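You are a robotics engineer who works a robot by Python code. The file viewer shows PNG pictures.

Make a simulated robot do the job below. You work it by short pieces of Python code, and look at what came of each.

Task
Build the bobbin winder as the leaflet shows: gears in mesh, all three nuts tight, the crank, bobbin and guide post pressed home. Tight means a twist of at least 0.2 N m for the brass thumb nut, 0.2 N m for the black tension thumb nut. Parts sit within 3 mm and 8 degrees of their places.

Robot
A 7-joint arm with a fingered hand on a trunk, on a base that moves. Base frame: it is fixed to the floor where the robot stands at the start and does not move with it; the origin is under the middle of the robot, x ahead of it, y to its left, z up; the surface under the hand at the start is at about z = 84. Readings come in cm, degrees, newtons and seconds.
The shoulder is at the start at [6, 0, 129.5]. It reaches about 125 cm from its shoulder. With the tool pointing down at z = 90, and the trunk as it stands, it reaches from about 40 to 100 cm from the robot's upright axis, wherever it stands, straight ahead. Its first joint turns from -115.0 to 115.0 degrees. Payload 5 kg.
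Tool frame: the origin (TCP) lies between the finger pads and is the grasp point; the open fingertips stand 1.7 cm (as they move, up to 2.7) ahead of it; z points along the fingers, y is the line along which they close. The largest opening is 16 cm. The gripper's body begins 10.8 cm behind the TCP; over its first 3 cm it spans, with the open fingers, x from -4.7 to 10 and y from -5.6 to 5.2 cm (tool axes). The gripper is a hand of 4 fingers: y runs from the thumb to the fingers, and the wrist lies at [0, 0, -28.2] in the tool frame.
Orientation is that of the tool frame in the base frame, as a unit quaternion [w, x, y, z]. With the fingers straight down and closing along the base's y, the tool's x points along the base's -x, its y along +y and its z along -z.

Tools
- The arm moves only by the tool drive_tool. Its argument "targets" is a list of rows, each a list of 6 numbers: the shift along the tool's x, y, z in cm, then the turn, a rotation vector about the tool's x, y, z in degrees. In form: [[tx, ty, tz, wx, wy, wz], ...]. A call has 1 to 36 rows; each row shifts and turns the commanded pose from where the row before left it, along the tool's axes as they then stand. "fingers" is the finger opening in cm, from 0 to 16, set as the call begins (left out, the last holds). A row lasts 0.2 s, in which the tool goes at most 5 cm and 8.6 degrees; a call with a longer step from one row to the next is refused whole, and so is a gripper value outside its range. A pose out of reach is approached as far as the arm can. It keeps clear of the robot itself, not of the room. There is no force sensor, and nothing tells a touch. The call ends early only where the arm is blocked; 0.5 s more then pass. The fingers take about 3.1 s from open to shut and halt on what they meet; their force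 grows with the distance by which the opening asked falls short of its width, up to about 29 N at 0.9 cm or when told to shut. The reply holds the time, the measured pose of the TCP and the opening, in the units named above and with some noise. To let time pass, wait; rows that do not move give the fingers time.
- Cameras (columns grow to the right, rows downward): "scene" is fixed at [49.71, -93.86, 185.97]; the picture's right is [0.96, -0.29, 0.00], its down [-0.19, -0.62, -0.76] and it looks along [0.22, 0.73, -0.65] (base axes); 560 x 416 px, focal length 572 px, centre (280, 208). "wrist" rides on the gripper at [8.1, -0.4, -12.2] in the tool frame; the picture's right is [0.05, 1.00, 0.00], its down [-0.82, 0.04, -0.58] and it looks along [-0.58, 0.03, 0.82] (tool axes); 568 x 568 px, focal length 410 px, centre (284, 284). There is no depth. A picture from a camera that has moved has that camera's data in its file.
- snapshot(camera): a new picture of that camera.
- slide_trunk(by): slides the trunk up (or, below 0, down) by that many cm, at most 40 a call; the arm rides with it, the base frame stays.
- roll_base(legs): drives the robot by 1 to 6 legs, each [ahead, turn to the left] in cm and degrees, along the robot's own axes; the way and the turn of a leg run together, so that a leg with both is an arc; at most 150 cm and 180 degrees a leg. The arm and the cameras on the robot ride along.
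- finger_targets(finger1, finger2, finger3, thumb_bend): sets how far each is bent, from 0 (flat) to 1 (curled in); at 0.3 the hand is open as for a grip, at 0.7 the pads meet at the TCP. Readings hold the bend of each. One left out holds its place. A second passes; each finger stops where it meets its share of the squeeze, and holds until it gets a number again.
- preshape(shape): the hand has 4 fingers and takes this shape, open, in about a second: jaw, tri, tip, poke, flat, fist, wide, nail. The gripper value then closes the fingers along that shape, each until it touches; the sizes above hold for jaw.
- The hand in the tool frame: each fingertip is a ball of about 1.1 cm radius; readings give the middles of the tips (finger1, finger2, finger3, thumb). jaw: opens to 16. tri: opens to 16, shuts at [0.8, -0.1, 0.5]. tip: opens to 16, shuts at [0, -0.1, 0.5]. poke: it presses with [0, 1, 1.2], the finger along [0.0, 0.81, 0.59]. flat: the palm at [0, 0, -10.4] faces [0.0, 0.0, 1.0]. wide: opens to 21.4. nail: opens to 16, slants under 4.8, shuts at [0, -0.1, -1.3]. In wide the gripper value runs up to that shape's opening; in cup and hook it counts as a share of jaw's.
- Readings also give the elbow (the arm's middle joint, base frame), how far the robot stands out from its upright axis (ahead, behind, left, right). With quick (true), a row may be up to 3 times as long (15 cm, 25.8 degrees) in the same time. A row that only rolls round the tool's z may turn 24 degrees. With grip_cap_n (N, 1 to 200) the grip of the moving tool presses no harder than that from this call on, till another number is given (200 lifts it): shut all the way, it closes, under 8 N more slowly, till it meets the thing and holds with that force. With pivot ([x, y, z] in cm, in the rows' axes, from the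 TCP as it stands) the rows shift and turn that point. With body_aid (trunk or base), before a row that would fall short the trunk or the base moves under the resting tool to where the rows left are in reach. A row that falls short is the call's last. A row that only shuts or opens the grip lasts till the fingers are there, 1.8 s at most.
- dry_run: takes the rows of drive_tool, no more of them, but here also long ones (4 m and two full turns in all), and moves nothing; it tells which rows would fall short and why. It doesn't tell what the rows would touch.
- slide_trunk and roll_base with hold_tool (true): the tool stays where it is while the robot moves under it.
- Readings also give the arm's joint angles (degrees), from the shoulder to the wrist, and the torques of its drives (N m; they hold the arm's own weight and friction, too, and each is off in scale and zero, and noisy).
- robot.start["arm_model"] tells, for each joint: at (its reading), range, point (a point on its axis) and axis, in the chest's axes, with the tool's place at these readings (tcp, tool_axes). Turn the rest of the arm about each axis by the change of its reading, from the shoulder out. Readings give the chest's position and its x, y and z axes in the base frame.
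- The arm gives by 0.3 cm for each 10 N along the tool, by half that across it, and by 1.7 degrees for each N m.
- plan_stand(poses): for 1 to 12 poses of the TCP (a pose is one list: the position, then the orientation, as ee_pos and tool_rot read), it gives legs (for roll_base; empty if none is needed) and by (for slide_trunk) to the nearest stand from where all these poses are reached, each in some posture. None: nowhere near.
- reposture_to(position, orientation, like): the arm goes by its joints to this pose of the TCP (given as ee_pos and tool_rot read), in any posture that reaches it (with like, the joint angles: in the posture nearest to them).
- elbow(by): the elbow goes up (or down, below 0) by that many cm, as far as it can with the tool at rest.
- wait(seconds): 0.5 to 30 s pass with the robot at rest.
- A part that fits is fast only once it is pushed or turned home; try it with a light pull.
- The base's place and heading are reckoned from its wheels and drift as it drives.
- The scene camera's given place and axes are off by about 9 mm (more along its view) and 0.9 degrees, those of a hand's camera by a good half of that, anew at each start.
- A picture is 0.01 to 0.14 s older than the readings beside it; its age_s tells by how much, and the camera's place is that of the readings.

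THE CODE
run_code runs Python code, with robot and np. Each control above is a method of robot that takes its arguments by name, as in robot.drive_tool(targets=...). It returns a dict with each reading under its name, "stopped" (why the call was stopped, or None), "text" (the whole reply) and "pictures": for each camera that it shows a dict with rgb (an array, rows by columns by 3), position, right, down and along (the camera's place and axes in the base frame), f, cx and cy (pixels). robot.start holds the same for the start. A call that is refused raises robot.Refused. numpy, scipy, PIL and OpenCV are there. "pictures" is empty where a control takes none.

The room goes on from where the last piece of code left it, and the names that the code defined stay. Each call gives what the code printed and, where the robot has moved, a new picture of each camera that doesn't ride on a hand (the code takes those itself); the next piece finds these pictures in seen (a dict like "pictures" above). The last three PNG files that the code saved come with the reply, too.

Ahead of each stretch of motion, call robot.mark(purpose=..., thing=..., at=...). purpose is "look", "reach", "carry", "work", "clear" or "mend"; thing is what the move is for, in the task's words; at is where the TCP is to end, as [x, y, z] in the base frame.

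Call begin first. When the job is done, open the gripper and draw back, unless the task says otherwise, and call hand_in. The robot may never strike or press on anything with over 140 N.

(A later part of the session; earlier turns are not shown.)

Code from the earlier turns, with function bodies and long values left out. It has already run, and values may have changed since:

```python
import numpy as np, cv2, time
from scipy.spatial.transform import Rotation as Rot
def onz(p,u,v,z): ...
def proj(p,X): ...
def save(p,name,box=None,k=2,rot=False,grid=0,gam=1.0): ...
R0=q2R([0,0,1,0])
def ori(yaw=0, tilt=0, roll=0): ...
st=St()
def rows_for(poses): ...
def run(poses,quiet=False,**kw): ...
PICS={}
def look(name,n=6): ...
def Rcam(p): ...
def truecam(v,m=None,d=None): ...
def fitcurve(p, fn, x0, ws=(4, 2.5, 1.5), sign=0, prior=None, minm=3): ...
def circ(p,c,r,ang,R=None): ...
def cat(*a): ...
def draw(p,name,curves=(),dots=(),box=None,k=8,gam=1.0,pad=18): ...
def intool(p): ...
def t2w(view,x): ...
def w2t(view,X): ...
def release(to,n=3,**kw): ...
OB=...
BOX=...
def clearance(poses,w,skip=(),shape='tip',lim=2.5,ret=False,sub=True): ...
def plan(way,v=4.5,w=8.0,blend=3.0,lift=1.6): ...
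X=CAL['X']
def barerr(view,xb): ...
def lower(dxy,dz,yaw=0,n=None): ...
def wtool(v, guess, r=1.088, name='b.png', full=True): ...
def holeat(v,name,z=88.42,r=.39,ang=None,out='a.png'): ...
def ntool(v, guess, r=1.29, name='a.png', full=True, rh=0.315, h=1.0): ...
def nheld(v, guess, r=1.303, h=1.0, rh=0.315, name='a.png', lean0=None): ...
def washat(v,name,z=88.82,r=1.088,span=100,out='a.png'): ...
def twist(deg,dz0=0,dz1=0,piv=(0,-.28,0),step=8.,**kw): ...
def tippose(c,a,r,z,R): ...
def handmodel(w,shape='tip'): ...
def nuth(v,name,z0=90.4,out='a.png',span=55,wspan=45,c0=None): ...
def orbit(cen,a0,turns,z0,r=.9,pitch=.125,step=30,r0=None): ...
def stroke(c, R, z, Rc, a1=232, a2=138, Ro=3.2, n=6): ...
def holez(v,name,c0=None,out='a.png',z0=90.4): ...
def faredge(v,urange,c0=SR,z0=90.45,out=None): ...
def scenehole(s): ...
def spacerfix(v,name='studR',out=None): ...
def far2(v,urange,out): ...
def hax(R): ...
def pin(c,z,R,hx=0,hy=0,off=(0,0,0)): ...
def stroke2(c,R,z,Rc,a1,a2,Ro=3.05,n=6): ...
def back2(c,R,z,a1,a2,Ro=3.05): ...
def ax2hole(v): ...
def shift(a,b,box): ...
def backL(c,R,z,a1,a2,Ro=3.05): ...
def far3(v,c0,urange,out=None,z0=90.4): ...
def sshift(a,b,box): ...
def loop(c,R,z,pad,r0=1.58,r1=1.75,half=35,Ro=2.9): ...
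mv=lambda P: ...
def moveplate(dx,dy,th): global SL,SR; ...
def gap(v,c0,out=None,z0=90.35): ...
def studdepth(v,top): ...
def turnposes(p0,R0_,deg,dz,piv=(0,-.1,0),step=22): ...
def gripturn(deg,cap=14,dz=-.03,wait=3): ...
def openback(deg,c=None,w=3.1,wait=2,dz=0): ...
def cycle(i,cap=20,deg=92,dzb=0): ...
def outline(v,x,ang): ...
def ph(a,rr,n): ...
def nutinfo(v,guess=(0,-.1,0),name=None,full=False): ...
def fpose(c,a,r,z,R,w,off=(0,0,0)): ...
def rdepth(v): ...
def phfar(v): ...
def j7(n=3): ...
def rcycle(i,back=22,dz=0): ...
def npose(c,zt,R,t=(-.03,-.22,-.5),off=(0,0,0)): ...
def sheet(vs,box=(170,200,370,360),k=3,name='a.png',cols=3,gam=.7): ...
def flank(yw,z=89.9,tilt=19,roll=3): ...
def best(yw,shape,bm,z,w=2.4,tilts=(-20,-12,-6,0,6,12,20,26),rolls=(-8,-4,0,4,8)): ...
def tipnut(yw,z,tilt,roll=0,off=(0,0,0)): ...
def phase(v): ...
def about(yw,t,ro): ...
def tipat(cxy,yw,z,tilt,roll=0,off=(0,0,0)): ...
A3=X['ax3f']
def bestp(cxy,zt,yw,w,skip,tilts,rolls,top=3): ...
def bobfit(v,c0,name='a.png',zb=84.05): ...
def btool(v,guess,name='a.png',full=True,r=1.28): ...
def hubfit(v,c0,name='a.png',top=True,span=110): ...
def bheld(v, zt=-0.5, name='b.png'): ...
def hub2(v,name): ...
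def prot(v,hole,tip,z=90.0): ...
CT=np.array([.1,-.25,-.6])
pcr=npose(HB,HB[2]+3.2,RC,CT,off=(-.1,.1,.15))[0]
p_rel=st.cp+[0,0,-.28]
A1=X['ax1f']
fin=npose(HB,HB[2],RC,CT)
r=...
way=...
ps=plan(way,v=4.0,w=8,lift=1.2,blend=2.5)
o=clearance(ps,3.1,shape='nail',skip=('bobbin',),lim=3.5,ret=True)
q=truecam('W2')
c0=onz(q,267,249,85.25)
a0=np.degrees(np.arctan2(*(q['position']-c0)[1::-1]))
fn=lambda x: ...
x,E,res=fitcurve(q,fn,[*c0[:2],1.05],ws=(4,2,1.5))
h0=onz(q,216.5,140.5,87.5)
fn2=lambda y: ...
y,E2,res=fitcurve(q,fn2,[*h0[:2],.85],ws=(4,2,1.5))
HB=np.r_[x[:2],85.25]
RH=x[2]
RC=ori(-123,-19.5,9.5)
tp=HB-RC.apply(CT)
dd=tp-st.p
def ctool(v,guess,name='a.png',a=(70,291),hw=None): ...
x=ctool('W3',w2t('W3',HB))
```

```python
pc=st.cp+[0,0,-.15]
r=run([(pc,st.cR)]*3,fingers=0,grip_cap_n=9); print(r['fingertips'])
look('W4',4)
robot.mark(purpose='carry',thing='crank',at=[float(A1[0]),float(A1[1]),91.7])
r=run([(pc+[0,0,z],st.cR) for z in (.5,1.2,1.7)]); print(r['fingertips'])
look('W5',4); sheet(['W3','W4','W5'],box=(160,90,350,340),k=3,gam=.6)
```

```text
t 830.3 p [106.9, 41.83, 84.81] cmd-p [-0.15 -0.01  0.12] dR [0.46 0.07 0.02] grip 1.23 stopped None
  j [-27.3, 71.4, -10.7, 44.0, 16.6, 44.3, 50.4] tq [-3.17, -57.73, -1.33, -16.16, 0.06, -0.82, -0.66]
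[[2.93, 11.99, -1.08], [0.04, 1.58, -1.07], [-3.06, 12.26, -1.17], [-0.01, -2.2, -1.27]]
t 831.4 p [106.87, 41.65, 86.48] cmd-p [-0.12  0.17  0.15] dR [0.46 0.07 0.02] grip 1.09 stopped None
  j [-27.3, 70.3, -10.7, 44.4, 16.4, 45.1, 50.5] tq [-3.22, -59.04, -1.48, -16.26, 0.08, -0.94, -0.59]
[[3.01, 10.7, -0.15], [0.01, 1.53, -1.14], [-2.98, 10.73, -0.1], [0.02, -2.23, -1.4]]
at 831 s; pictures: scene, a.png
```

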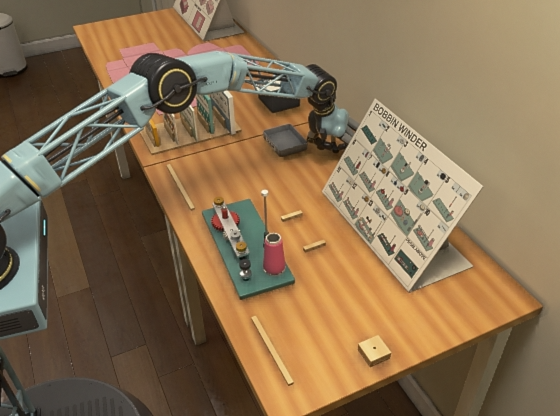

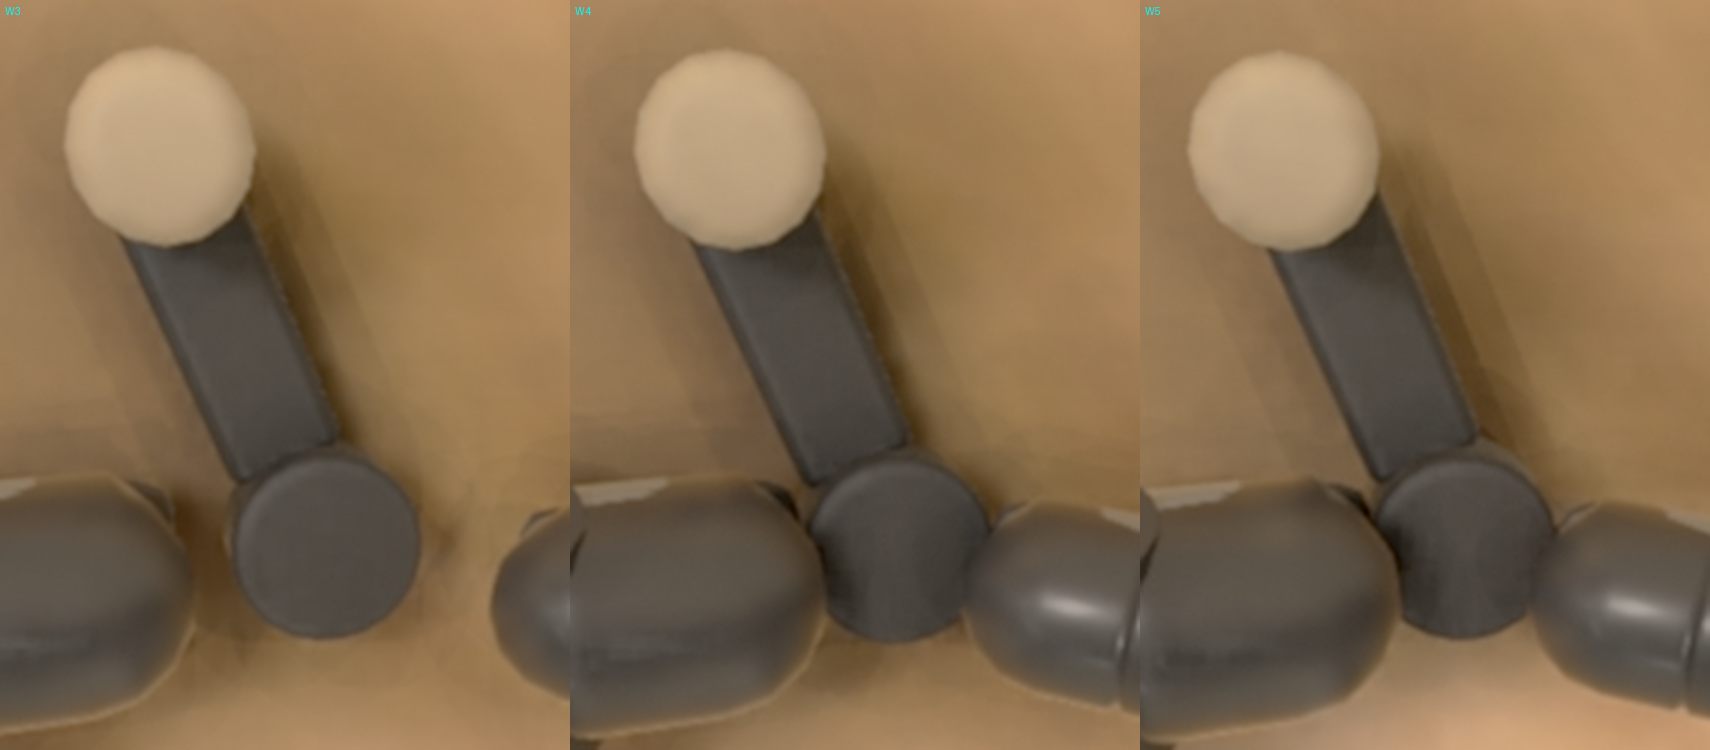

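```python
OB.pop('hub',None); OB.pop('handle',None); BOX.pop('carm',None)
CH=np.array([.12,-.22,-.5]); YD=-123+195.1; RD=ori(YD,-19.5,9.5)
pv=npose(A1+[2.3,2.3,0],95.0,RD,CH,off=(-.1,.1,.1))[0]
o_=lambda y:ori(y,-19.5,9.5)
way=[(st.cp+[-1,.3,5.5],None),(np.array([99,42,96.]),o_(-105)),(np.array([90,39,97.5]),o_(-55)),(np.array([82,33,97.5]),o_(-5)),(np.array([74.5,26.5,96.5]),o_(45)),(pv,RD)]
ps=plan(way,v=3.0,w=8.0,lift=0,blend=2.0); o=clearance(ps,1.3,shape='nail',lim=4,ret=True); print(o,len(ps)); print(robot.dry_run(targets=rows_for(ps))['text'])
assert o[0][0][0]>.9
run(ps); look('W6'); save(PICS['W6'],'a.png',k=2,grid=50,gam=.8); sheet(['W4','W5','W6'],box=(160,90,350,340),k=3,gam=.6,name='b.png')
```

```text
[((1.4, 'idle', 0), 'wall'), ((2.88, 'thumb', 0), 'tray'), ((2.95, 'idle', 0), 'table'), ((3.94, 'ftip', 27), 'red')] 28
every row is in reach
fingertips at the last pose, as now bent (base frame): [[58.0, 22.5, 97.3], [67.6, 22.2, 95.8], [59.8, 27.9, 95.3], [71.1, 21.0, 95.5]]
t 837.5 p [68.81, 21.3, 94.6] cmd-p [-0.23  0.2   0.03] dR [ 0.12  0.14 -0.09] grip 1.06 stopped None
  j [-1.4, 42.3, 32.6, 98.5, -28.7, 69.4, -113.5] tq [-3.59, -40.27, 7.62, -11.57, 0.05, 0.69, -0.66]
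at 837 s; pictures: scene, a.png, b.png
```

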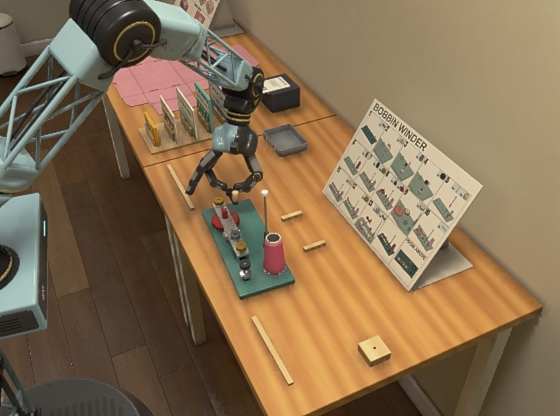

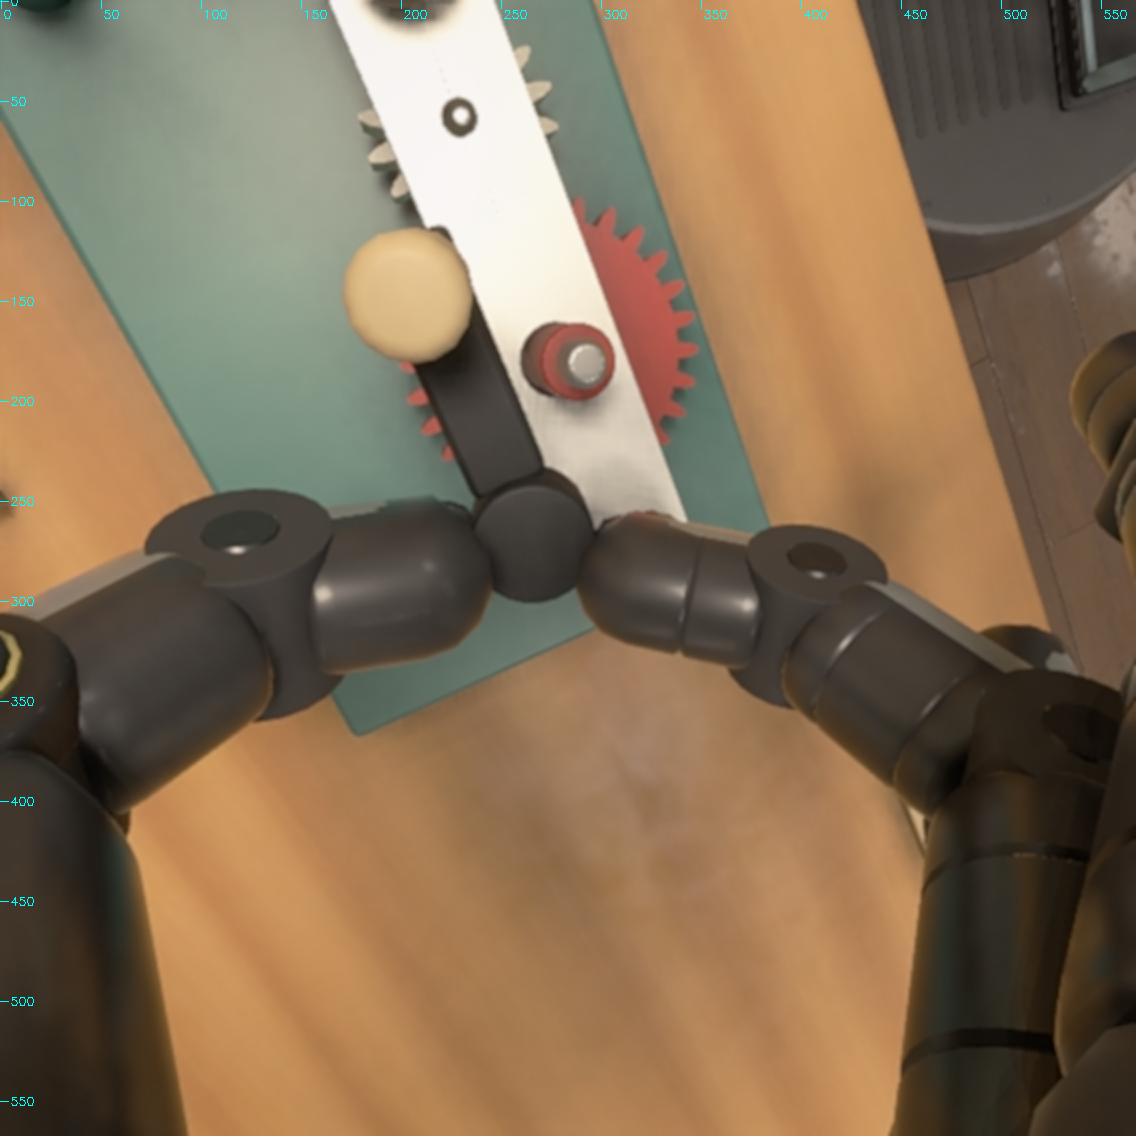

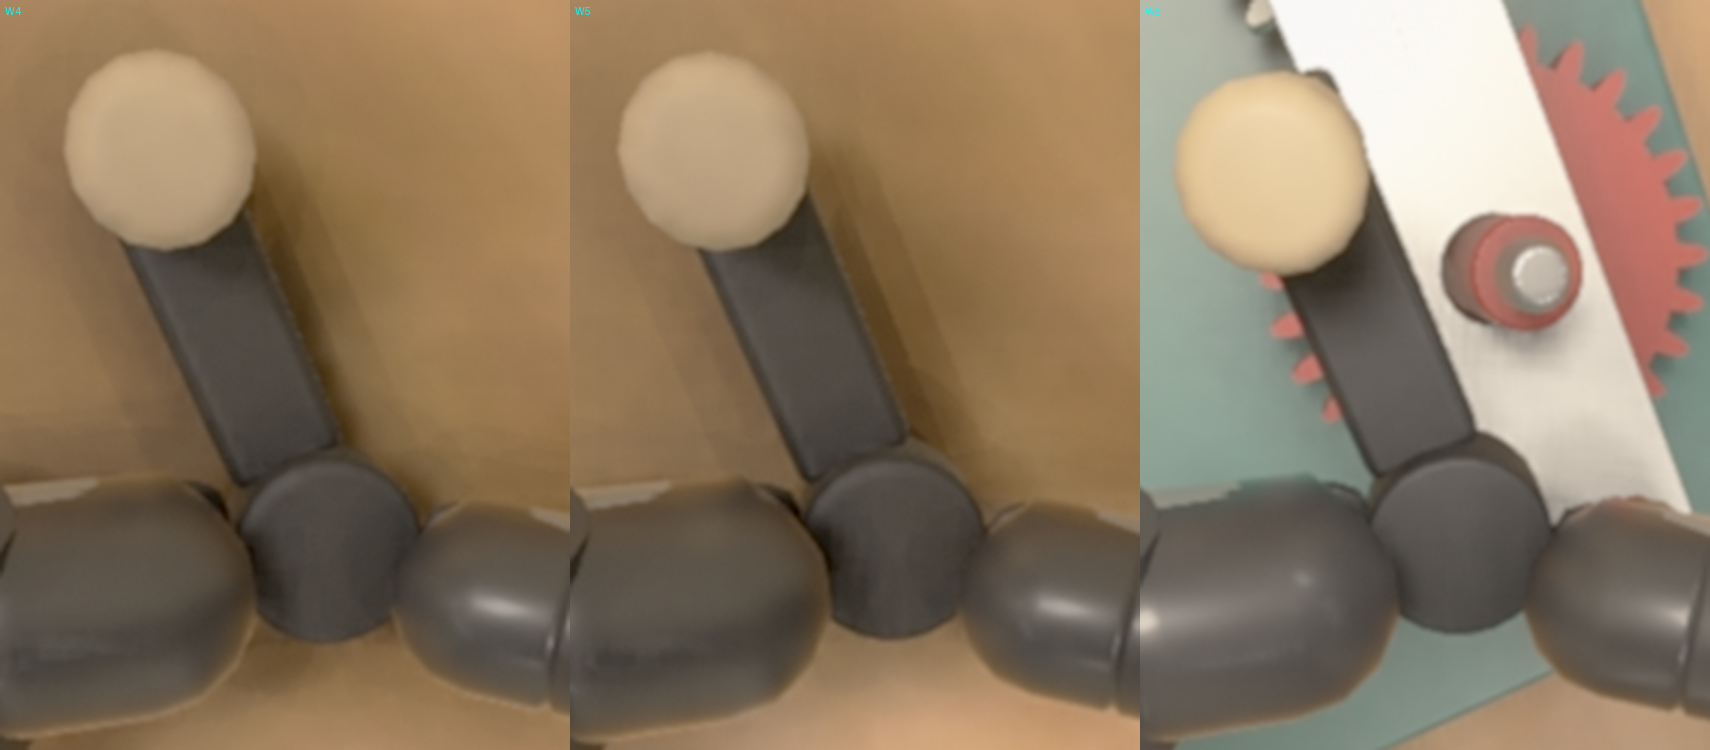

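```python
def seg(q,P,Q,n=10):
    U=np.array([proj(q,P+(Q-P)*t)[:2] for t in np.linspace(0,1,n)]); d=U[-1]-U[0]; d/=np.linalg.norm(d); return U,np.tile([-d[1],d[0]],(n,1))
def crankcurves(q,o,Rk,D,bottom=False):
    L,hk,rk,wa,za=D
    C=[circ(q,o,RH,np.r_[np.arange(-72,35,5),np.arange(130,185,5)],Rk),circ(q,o+Rk.apply([L,0,hk]),rk,np.arange(0,360,8),Rk),
       seg(q,o+Rk.apply([1.35,wa,za]),o+Rk.apply([2.6,wa,za])),seg(q,o+Rk.apply([1.35,-wa,za]),o+Rk.apply([3.,-wa,za]))]
    return cat(*C)
def Rlev(v): return (Rcam(truecam(v))*Rcam(intool(PICS[v])).inv()).inv()
v='W4'; q=intool(PICS[v]); Rl=Rlev(v)
o0=onz(q,268.8,273.5,-.5)
fn=lambda x:crankcurves(q,np.r_[x[:2],-.5],Rl*Rot.from_euler('z',x[2],degrees=True),(x[3],2.15,x[4],x[5],-.7))
x4,E,res=fitcurve(q,fn,[*o0[:2],79.3,4.46,.78,.6],ws=(4,2.5,1.5)); print(np.round(x4,3),res); draw(q,'a.png',[fn(x4)[0]],[E],k=5,pad=12,gam=.55)
DC=(x4[3],2.15,x4[4],x4[5],-.7)
def cheld(v,x0,name='b.png',zp=-.45):
    q=intool(PICS[v]); Rl=Rlev(v); Rk=lambda x:Rl*Rot.from_rotvec(np.radians([x[3],x[4],0]))*Rot.from_euler('z',x[5],degrees=True)
    fn=lambda x:crankcurves(q,np.array(x[:3]),Rk(x),DC)
    x,E,res=fitcurve(q,fn,x0,ws=(9,5,2.5,1.5),prior=lambda x:[(x[2]-zp)*12])
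    foot=np.array(x[:3])+Rk(x).apply([0,0,-1.2]); print('crank',v,np.round(x,2),'res',round(res,2),'top',np.round(t2w(v,x[:3]),2),'foot',np.round(t2w(v,foot),2))
    if name: draw(q,name,[fn(x)[0]],[E],k=5,pad=12,gam=.55)
    return x,foot,Rk(x)
cheld('W4',[*x4[:2],-.5,0,0,x4[2]],None,-.5); cheld('W5',[*x4[:2],-.5,0,0,x4[2]],None)
x6,ft6,Rk6=cheld('W6',[x4[0]+.05,x4[1]-.1,-.45,-3,4,x4[2]+195])
```

```text
[ 0.12 -0.13 79.77  4.5   0.78  0.7 ] 0.1921006396615813
crank W4 [ 0.12 -0.14 -0.49  0.07 -0.07 79.72] res 0.17 top [106.65  41.91  85.28] foot [106.66  41.91  84.08]
crank W5 [ 0.11 -0.21 -0.42 -0.59 -3.19 79.27] res 0.19 top [106.62  41.79  86.67] foot [106.69  41.78  85.47]
crank W6 [  0.13  -0.23  -0.38  -4.99   4.29 274.94] res 0.49 top [68.97 21.32 94.91] foot [68.88 21.21 93.72]
at 837 s; pictures: a.png, b.png
```

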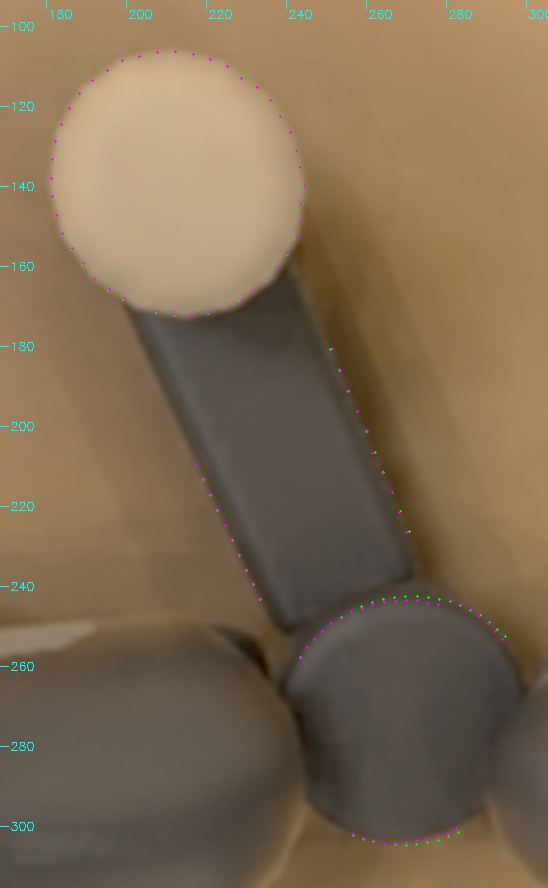

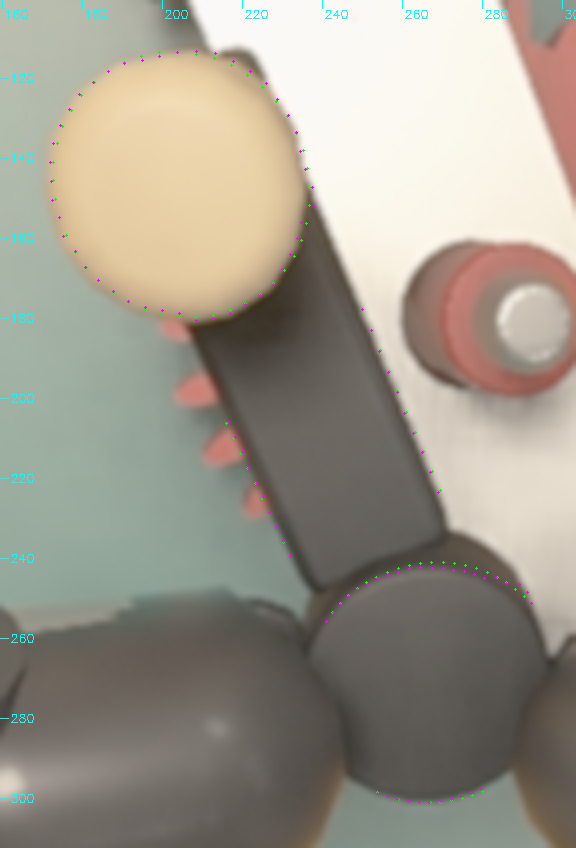

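```python
DC=(4.5,2.15,.78,.63,-.7)
def crankcurves(q,o,Rk,D,left=False):
    L,hk,rk,wa,za=D
    C=[circ(q,o,RH-.03,np.r_[np.arange(-72,35,5),np.arange(130,185,5)],Rk),circ(q,o+Rk.apply([L,0,hk]),rk,np.arange(0,360,8),Rk),seg(q,o+Rk.apply([1.35,wa,za]),o+Rk.apply([2.6,wa,za]))]
    if not left: C.append(seg(q,o+Rk.apply([1.35,-wa,za]),o+Rk.apply([3.,-wa,za])))
    return cat(*C)
for v in ('W3','W4'):
    q=intool(PICS[v]); Rl=Rlev(v); z_=-.45 if v=='W3' else -.5
    fn=lambda x:crankcurves(q,np.r_[x[:2],z_],Rl*Rot.from_euler('z',x[2],degrees=True),(x[3],2.15,x[4],x[5],-.7),left=True)
    x_,E,res=fitcurve(q,fn,[.12,-.15,79.7,4.5,.78,.65],ws=(3,2,1.5)); print(v,np.round(x_,3),res)
DC=(x_[3],2.15,x_[4],.64,-.7)
x6,ft6,Rk6=cheld('W6',x6)
q=truecam('W6'); c0=onz(q,293,181,91.8)
fn=lambda x:cat(circ(q,np.array([x[0],x[1],x[2]]),x[3],np.arange(0,360,15)),circ(q,np.array([x[0],x[1],x[4]]),.72,np.arange(0,360,10)),circ(q,np.array([x[0],x[1],88.42]),x[5],np.arange(-60,61,10)+4))
xs,E,res=fitcurve(q,fn,[*c0[:2],91.8,.33,90.85,.85],ws=(3,2,1.2),prior=lambda x:[(x[2]-91.8)*5,(x[4]-90.85)*5]); print('shaft',np.round(xs,2),res,c0); draw(q,'a.png',[fn(xs)[0]],[E],k=12,pad=10,gam=.9)
```

```text
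W3 [ 0.12 -0.2  79.11  4.49  0.78  0.68] 0.17597547316531564
W4 [ 0.11 -0.18 79.17  4.49  0.78  0.68] 0.13257748510467654
crank W6 [  0.15  -0.29  -0.45  -5.31   4.05 274.28] res 0.36 top [69.03 21.3  94.97] foot [68.95 21.19 93.78]
shaft [66.71 19.02 91.91  0.36 91.32  0.92] 0.3037575124251872 [66.69 19.02 91.8 ]
at 837 s; pictures: b.png, a.png
```

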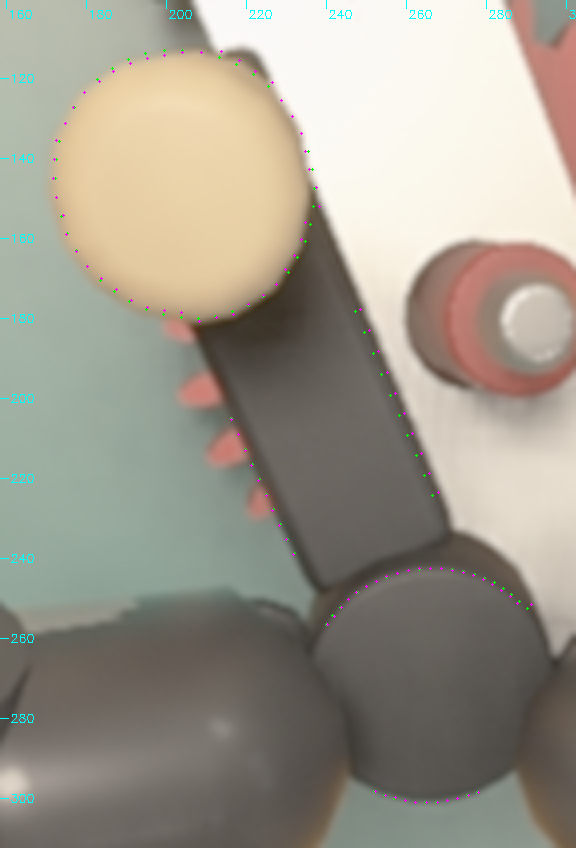

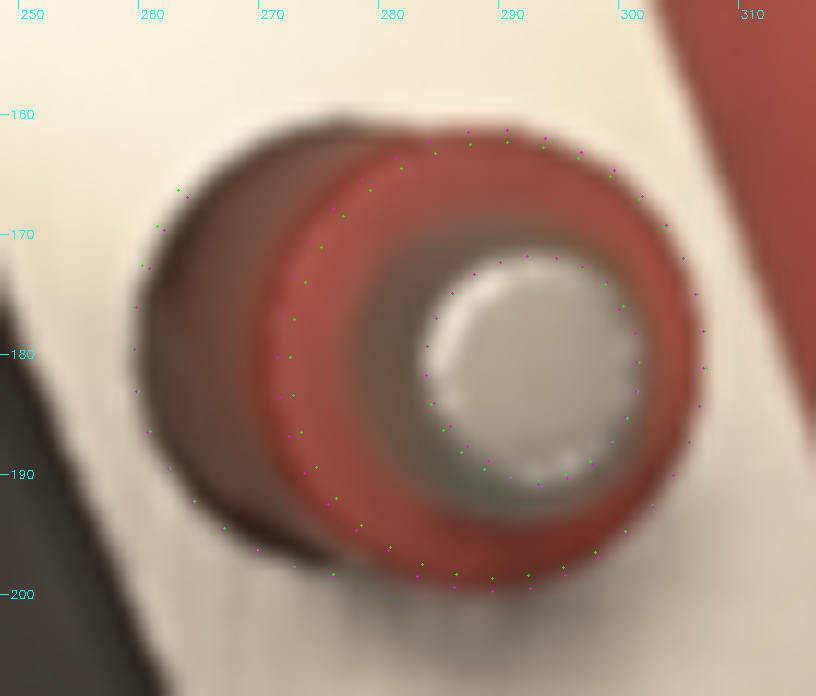

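```python
SH=np.array([66.70,19.02,91.8])
Rn=Rot.from_rotvec(np.radians([5.2,-4.1,0]))*st.cR
off=st.cp-st.p; off=np.array([-.17,.16,.06])
def footcmd(z,R,d=(0,0)): return (np.r_[SH[:2]+d,z]-R.apply(ft6)+off,R)
Rm=Rot.from_rotvec(np.radians([3.2,-2.5,0]))*st.cR; Rq=Rot.from_rotvec(np.radians([1.2,-1,0]))*st.cR
ps=[footcmd(93.7,Rq,(1.7,1.65)),footcmd(93.4,Rm,(.7,.68)),footcmd(92.9,Rn,(.1,.1)),footcmd(92.5,Rn),footcmd(92.28,Rn)]
clearance(ps+[footcmd(90.8,Rn)],1.3,shape='nail',lim=3,skip=('red',))
run(ps); look('W7'); x7,ft7,Rk7=cheld('W7',[*x6[:3],0,0,x6[5]]); save(PICS['W7'],'a.png',k=2,grid=50,gam=.8)
```

```text
clear 6 []
t 838.8 p [66.34, 19.15, 92.93] cmd-p [-0.11  0.18  0.18] dR [ 0.4  -0.18  0.05] grip 1.0 stopped None
  j [3.0, 38.4, 33.7, 107.8, -29.1, 58.3, -113.7] tq [-3.17, -36.77, 8.07, -11.37, -0.06, 0.37, -0.54]
crank W7 [  0.74  -0.26  -1.24 -10.82   1.44 275.15] res 0.34 top [66.75 18.75 94.39] foot [66.72 18.52 93.21]
at 839 s; pictures: scene, b.png, a.png
```

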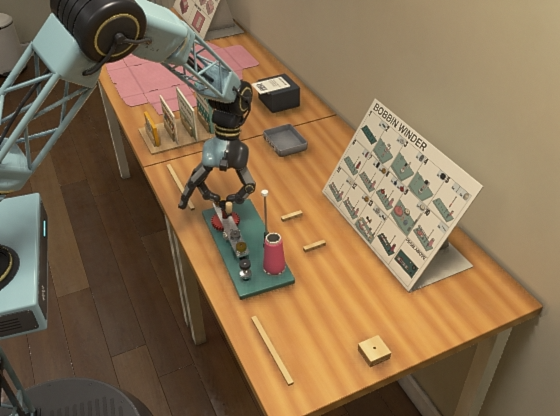

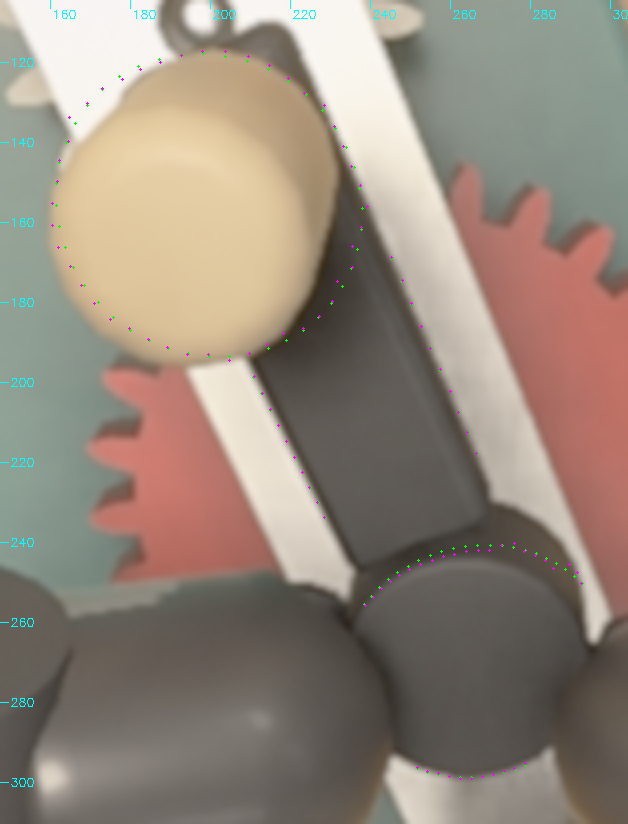

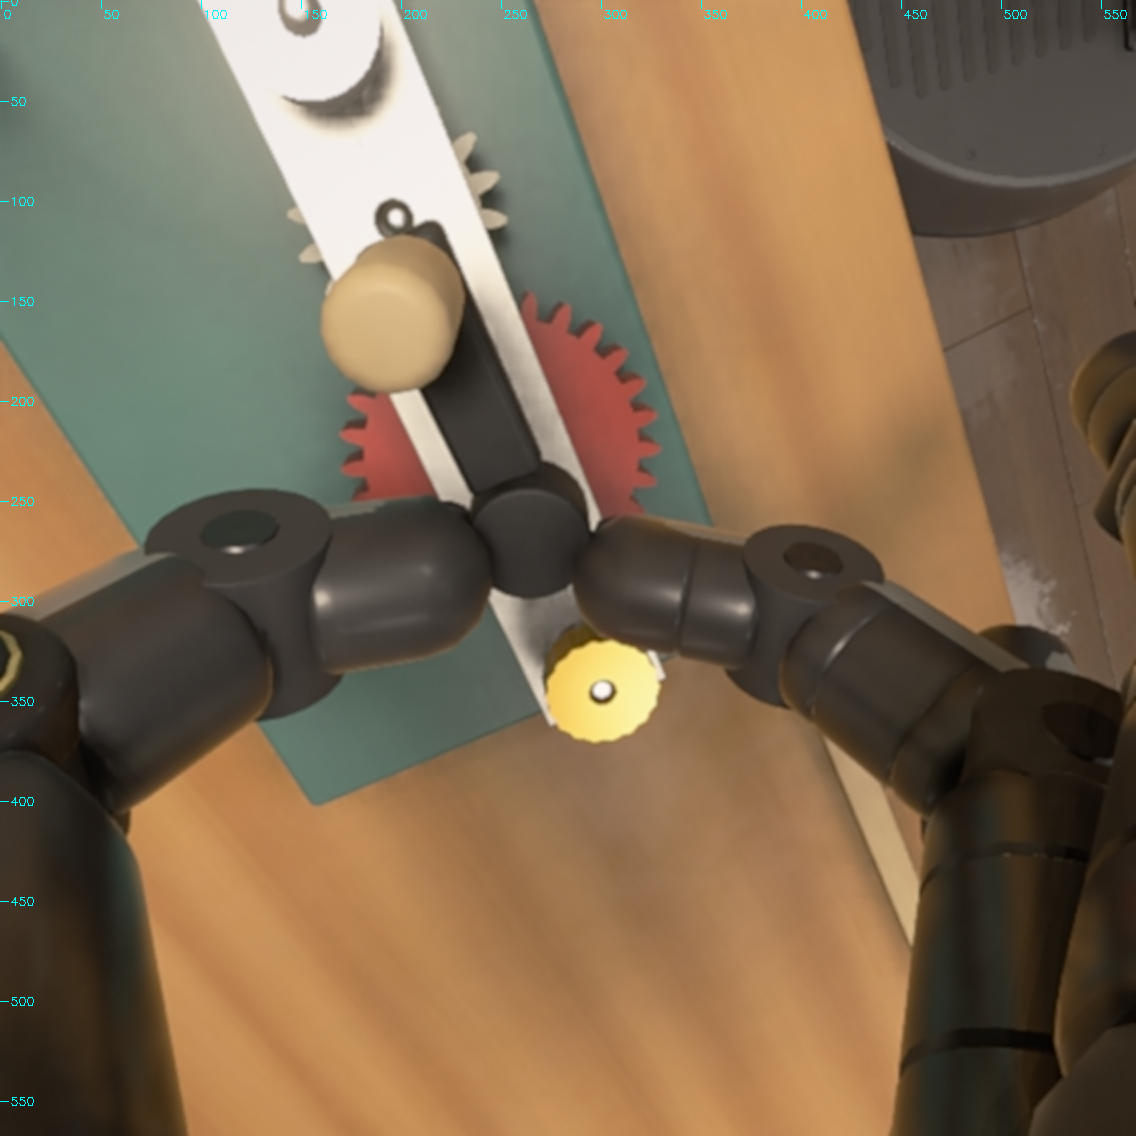

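```python
look('W8',3); sheet(['W6','W7','W8'],box=(150,90,340,340),k=3,gam=.6,name='a.png')
def crankcurves(q,o,Rk,D,left=False):
    L,hk,rk,wa,za=D
    C=[circ(q,o,RH-.03,np.r_[np.arange(-72,35,5),np.arange(130,185,5)],Rk),circ(q,o+Rk.apply([L,0,hk]),rk,np.arange(55,245,7),Rk),
       seg(q,o+Rk.apply([1.35,.68,za]),o+Rk.apply([2.8,.68,za])),seg(q,o+Rk.apply([1.35,-.68,-1.15]),o+Rk.apply([4.4,-.68,-1.15]),16),circ(q,o+Rk.apply([0,0,-1.17]),RH,np.arange(-100,-44,5),Rk)]
    return cat(*C)
x6,ft6,Rk6=cheld('W6',x6,None)
x8,ft8,Rk8=cheld('W8',[.1,-.3,-.35,-7,4,275],zp=-.35)
print('axis in tool',np.round(Rk6.apply([0,0,1]),3),np.round(Rk8.apply([0,0,1]),3),'level',np.round(Rlev('W4').apply([0,0,1]),3), st.r['clock'])
```

```text
crank W6 [  0.16  -0.28  -0.47  -5.4    5.2  273.94] res 0.14 top [69.02 21.3  94.99] foot [68.92 21.18 93.8 ]
crank W8 [  0.12  -0.35  -0.4   -6.75   6.72 274.95] res 0.16 top [66.87 19.13 93.42] foot [66.73 18.99 92.23]
axis in tool [ 0.22  0.1  -0.97] [ 0.09  0.05 -0.99] level [ 0.33  0.16 -0.93] 838.8
at 839 s; pictures: a.png, b.png
```

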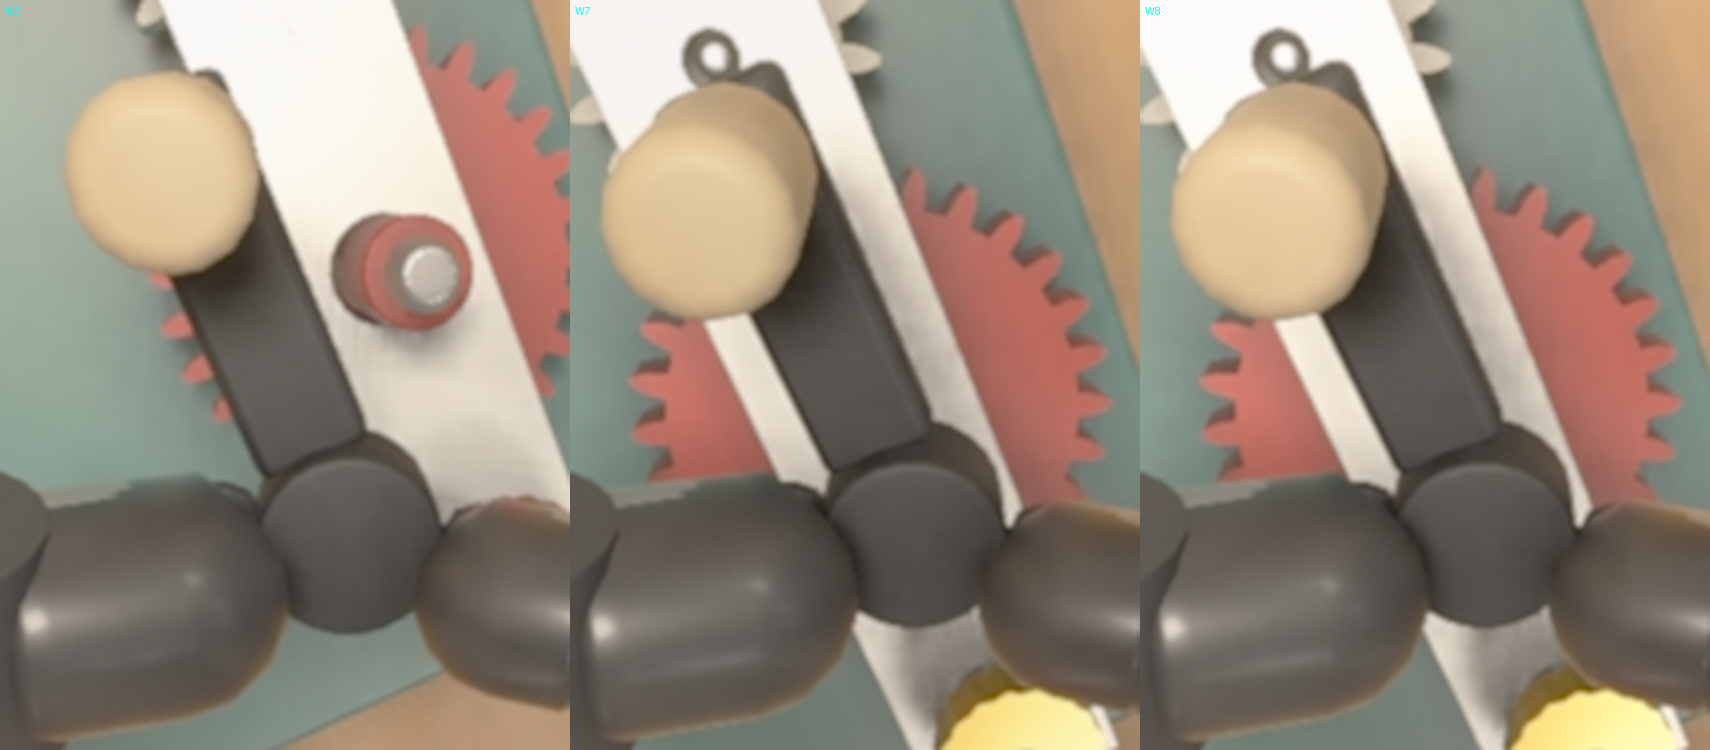

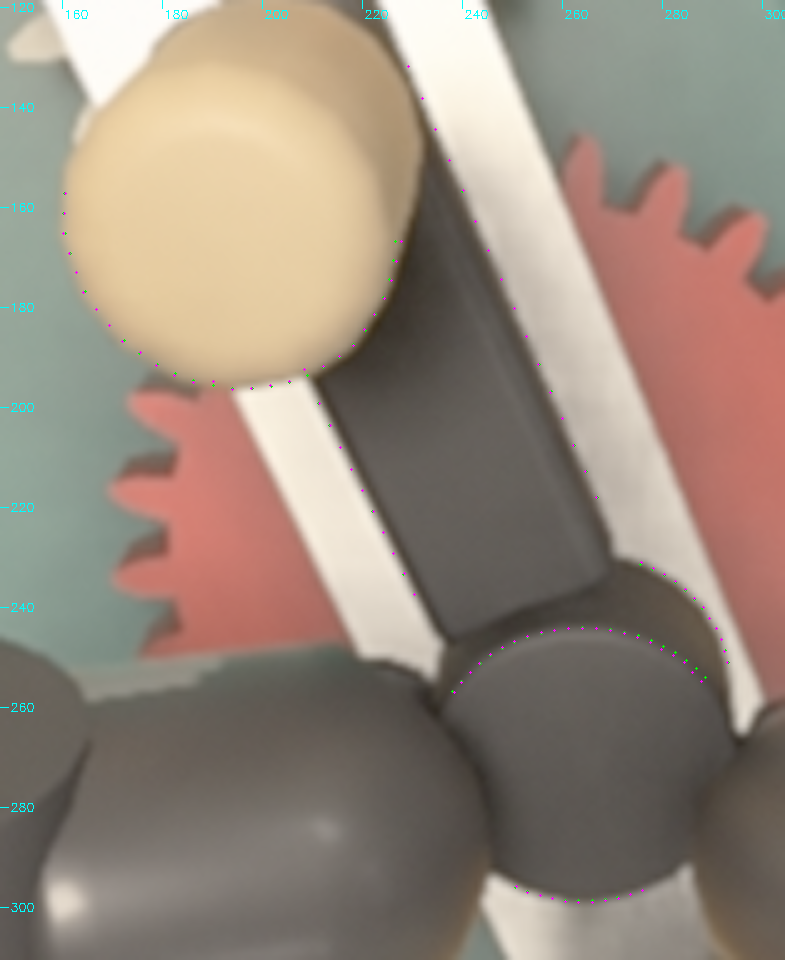

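```python
def marks(v,name=None):
    q=truecam(v); out={}
    for nm,c_,r_ in (('ax2',np.r_[X['ax2f'][:2],88.42],.44),('nutL',np.r_[X['studLf'][:2],90.15],1.3),('bob',np.r_[A3[:2],90.02],1.28)):
        uv=proj(q,c_)
        if not(12<uv[0]<556 and 9<uv[1]<556): continue
        a0=np.degrees(np.arctan2(*(q['position']-c_)[1::-1])); ang=np.arange(0,360,12) if nm=='ax2' else a0+np.arange(95,266,5)
        fn=lambda x:circ(q,np.r_[x[:2],c_[2]],x[2],ang)
        x,E,res=fitcurve(q,fn,[*c_[:2],r_],ws=(4,2.5,1.5),prior=lambda x:[(x[2]-r_)*(3 if nm=='ax2' else 60)]); out[nm]=x; print('  ',v,nm,np.round(x,2),round(res,2),'vs',np.round(x[:2]-c_[:2],2))
    return out
m6=marks('W6'); m8=marks('W8')
Rn=Rot.from_rotvec(np.radians(np.array([6.75,-6.72,0])*1.15))*st.cR; print(np.round((Rn*R0.inv()).as_euler('ZYX',degrees=True),1))
f0=st.cp+st.cR.apply(ft8)
Rh=Rot.from_rotvec(np.radians(np.array([6.75,-6.72,0])*.6))*st.cR
ps=[(f0+[0,0,.08]-Rh.apply(ft8),Rh),(f0+[0,0,.0]-Rn.apply(ft8),Rn)]
clearance(ps+[(ps[-1][0]-[0,0,2],Rn)],1.1,shape='nail',lim=3,skip=('red',))
run(ps); look('W9',4); x9,ft9,Rk9=cheld('W9',[*x8[:3],0,0,x8[5]],zp=-.38); print(np.round(Rk9.apply([0,0,1]),3)); m9=marks('W9'); save(PICS['W9'],'a.png',k=2,grid=50,gam=.8)
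```

```text
W6 ax2 [67.18 13.53  0.38] 0.07 vs [0.08 0.05]
   W6 nutL [66.61 24.44  1.3 ] 0.49 vs [0.33 0.07]
   W8 ax2 [67.17 13.59  0.32] 0.58 vs [0.07 0.1 ]
   W8 nutL [66.51 24.39  1.33] 0.28 vs [0.23 0.02]
[70.7  3.4  2.3]
clear 3 [('bridge', 2.73, 'ttip', 2), ('ax1', 2.75, 'ttip', 2)]
t 839.7 p [66.3, 19.13, 92.92] cmd-p [-0.18  0.09  0.18] dR [0.39 0.27 0.11] grip 1.0 stopped None
  j [7.6, 33.8, 35.4, 115.4, -29.5, 44.2, -114.1] tq [-3.37, -33.56, 7.98, -11.39, 0.07, -0.05, -0.67]
crank W9 [  0.15  -0.36  -0.46   0.91  -1.06 274.69] res 0.15 top [66.57 18.96 93.52] foot [66.59 18.98 92.32]
[ 0.09  0.05 -0.99]
   W9 ax2 [67.21 13.5   0.38] 0.07 vs [0.11 0.01]
   W9 nutL [66.31 24.36  1.3 ] 0.24 vs [ 0.03 -0.01]
at 840 s; pictures: scene, b.png, a.png
```

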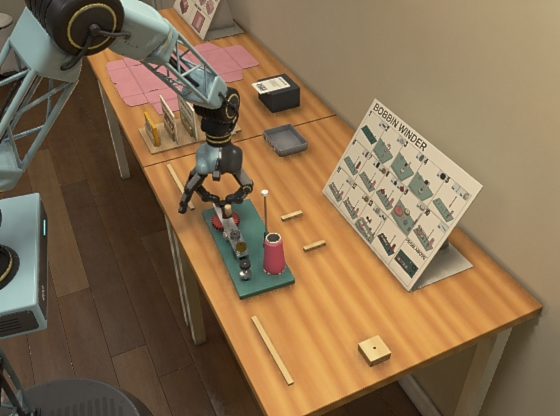

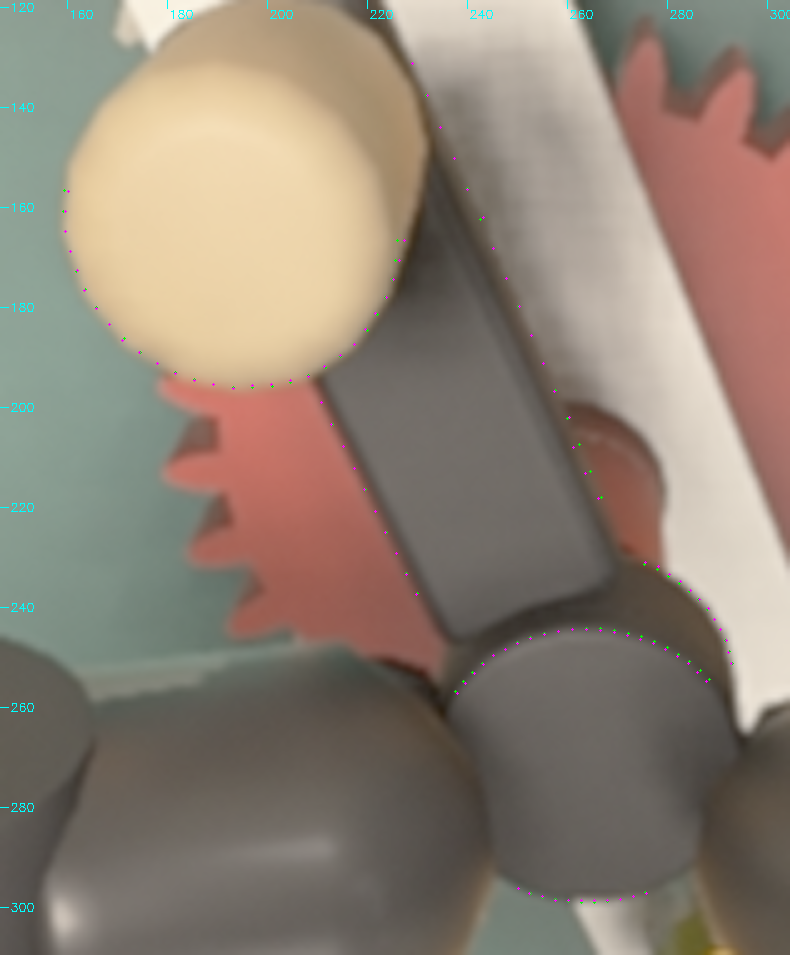

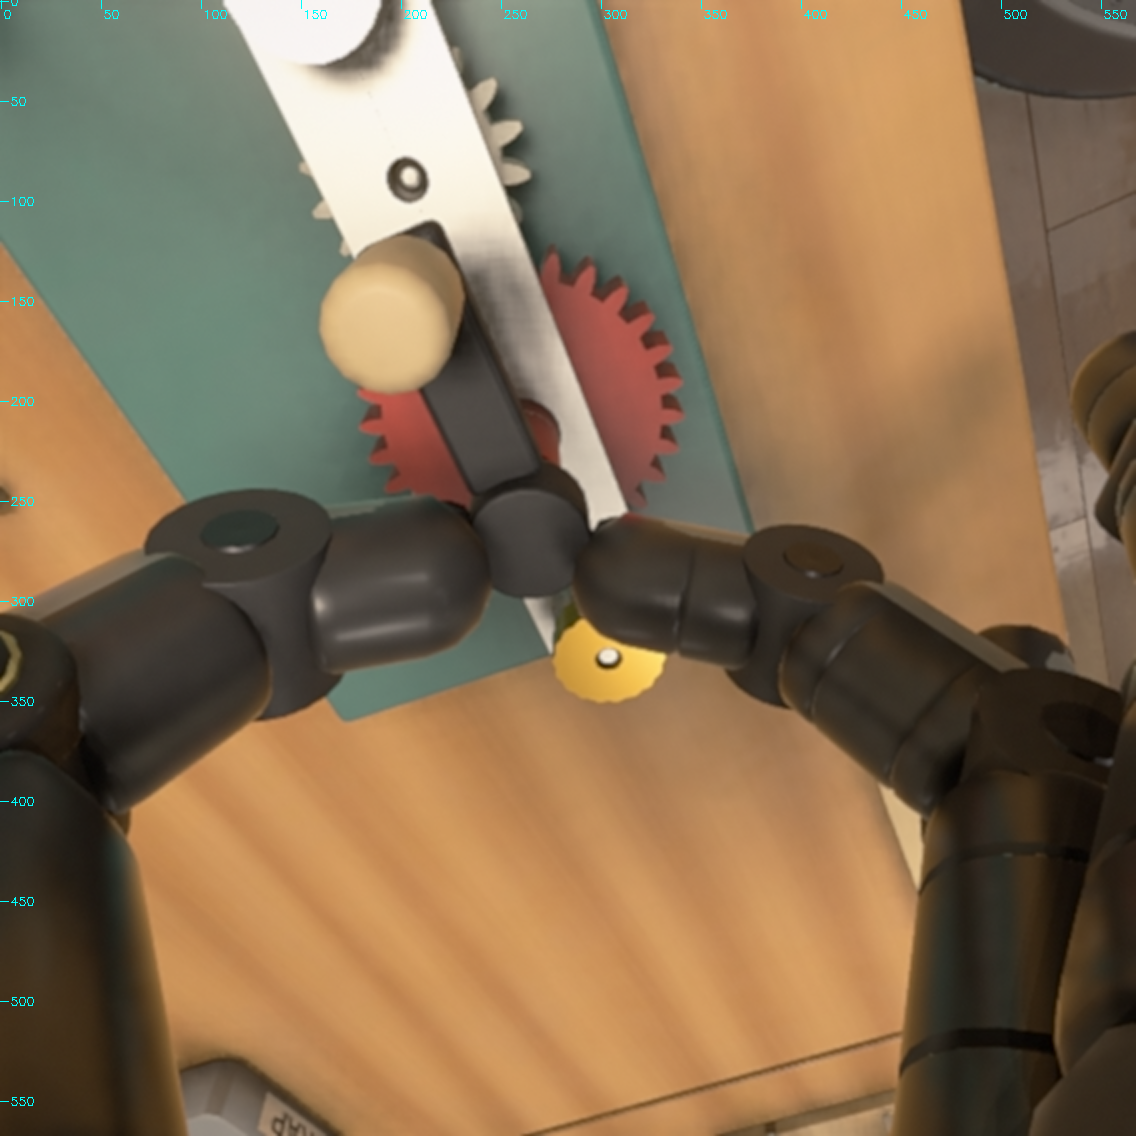

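```python
p0=st.cp.copy(); e=np.array([.11,.03,0]); Rn=Rot.from_rotvec(np.radians([-.7,.8,0]))*st.cR; f0=p0+st.cR.apply(ft9)
r=run([(f0+e+[0,0,-z]-Rn.apply(ft9),Rn) for z in (.12,.35,.6,.8,.95)])
look('W10',4); xa,fta,Rka=cheld('W10',[*x9[:3],0,0,x9[5]],zp=-.42); print(np.round(Rka.apply([0,0,1]),3)); m10=marks('W10'); save(PICS['W10'],'a.png',k=2,grid=50,gam=.8)
```

```text
t 841.0 p [66.47, 19.12, 92.12] cmd-p [-0.23  0.14  0.03] dR [ 0.14 -0.16  0.13] grip 1.0 stopped None
  j [7.2, 35.0, 34.9, 114.7, -29.9, 44.9, -114.1] tq [-3.45, -34.74, 7.2, -11.29, -0.17, -0.04, -0.57]
crank W10 [  0.13  -0.36  -0.43   0.79   0.2  274.7 ] res 0.16 top [66.64 18.94 92.65] foot [66.64 18.95 91.45]
[ 0.09  0.04 -0.99]
   W10 ax2 [67.18 13.6   0.39] 0.06 vs [0.08 0.11]
   W10 nutL [66.28 24.5   1.3 ] 0.26 vs [-0.    0.13]
at 841 s; pictures: scene, b.png, a.png
```

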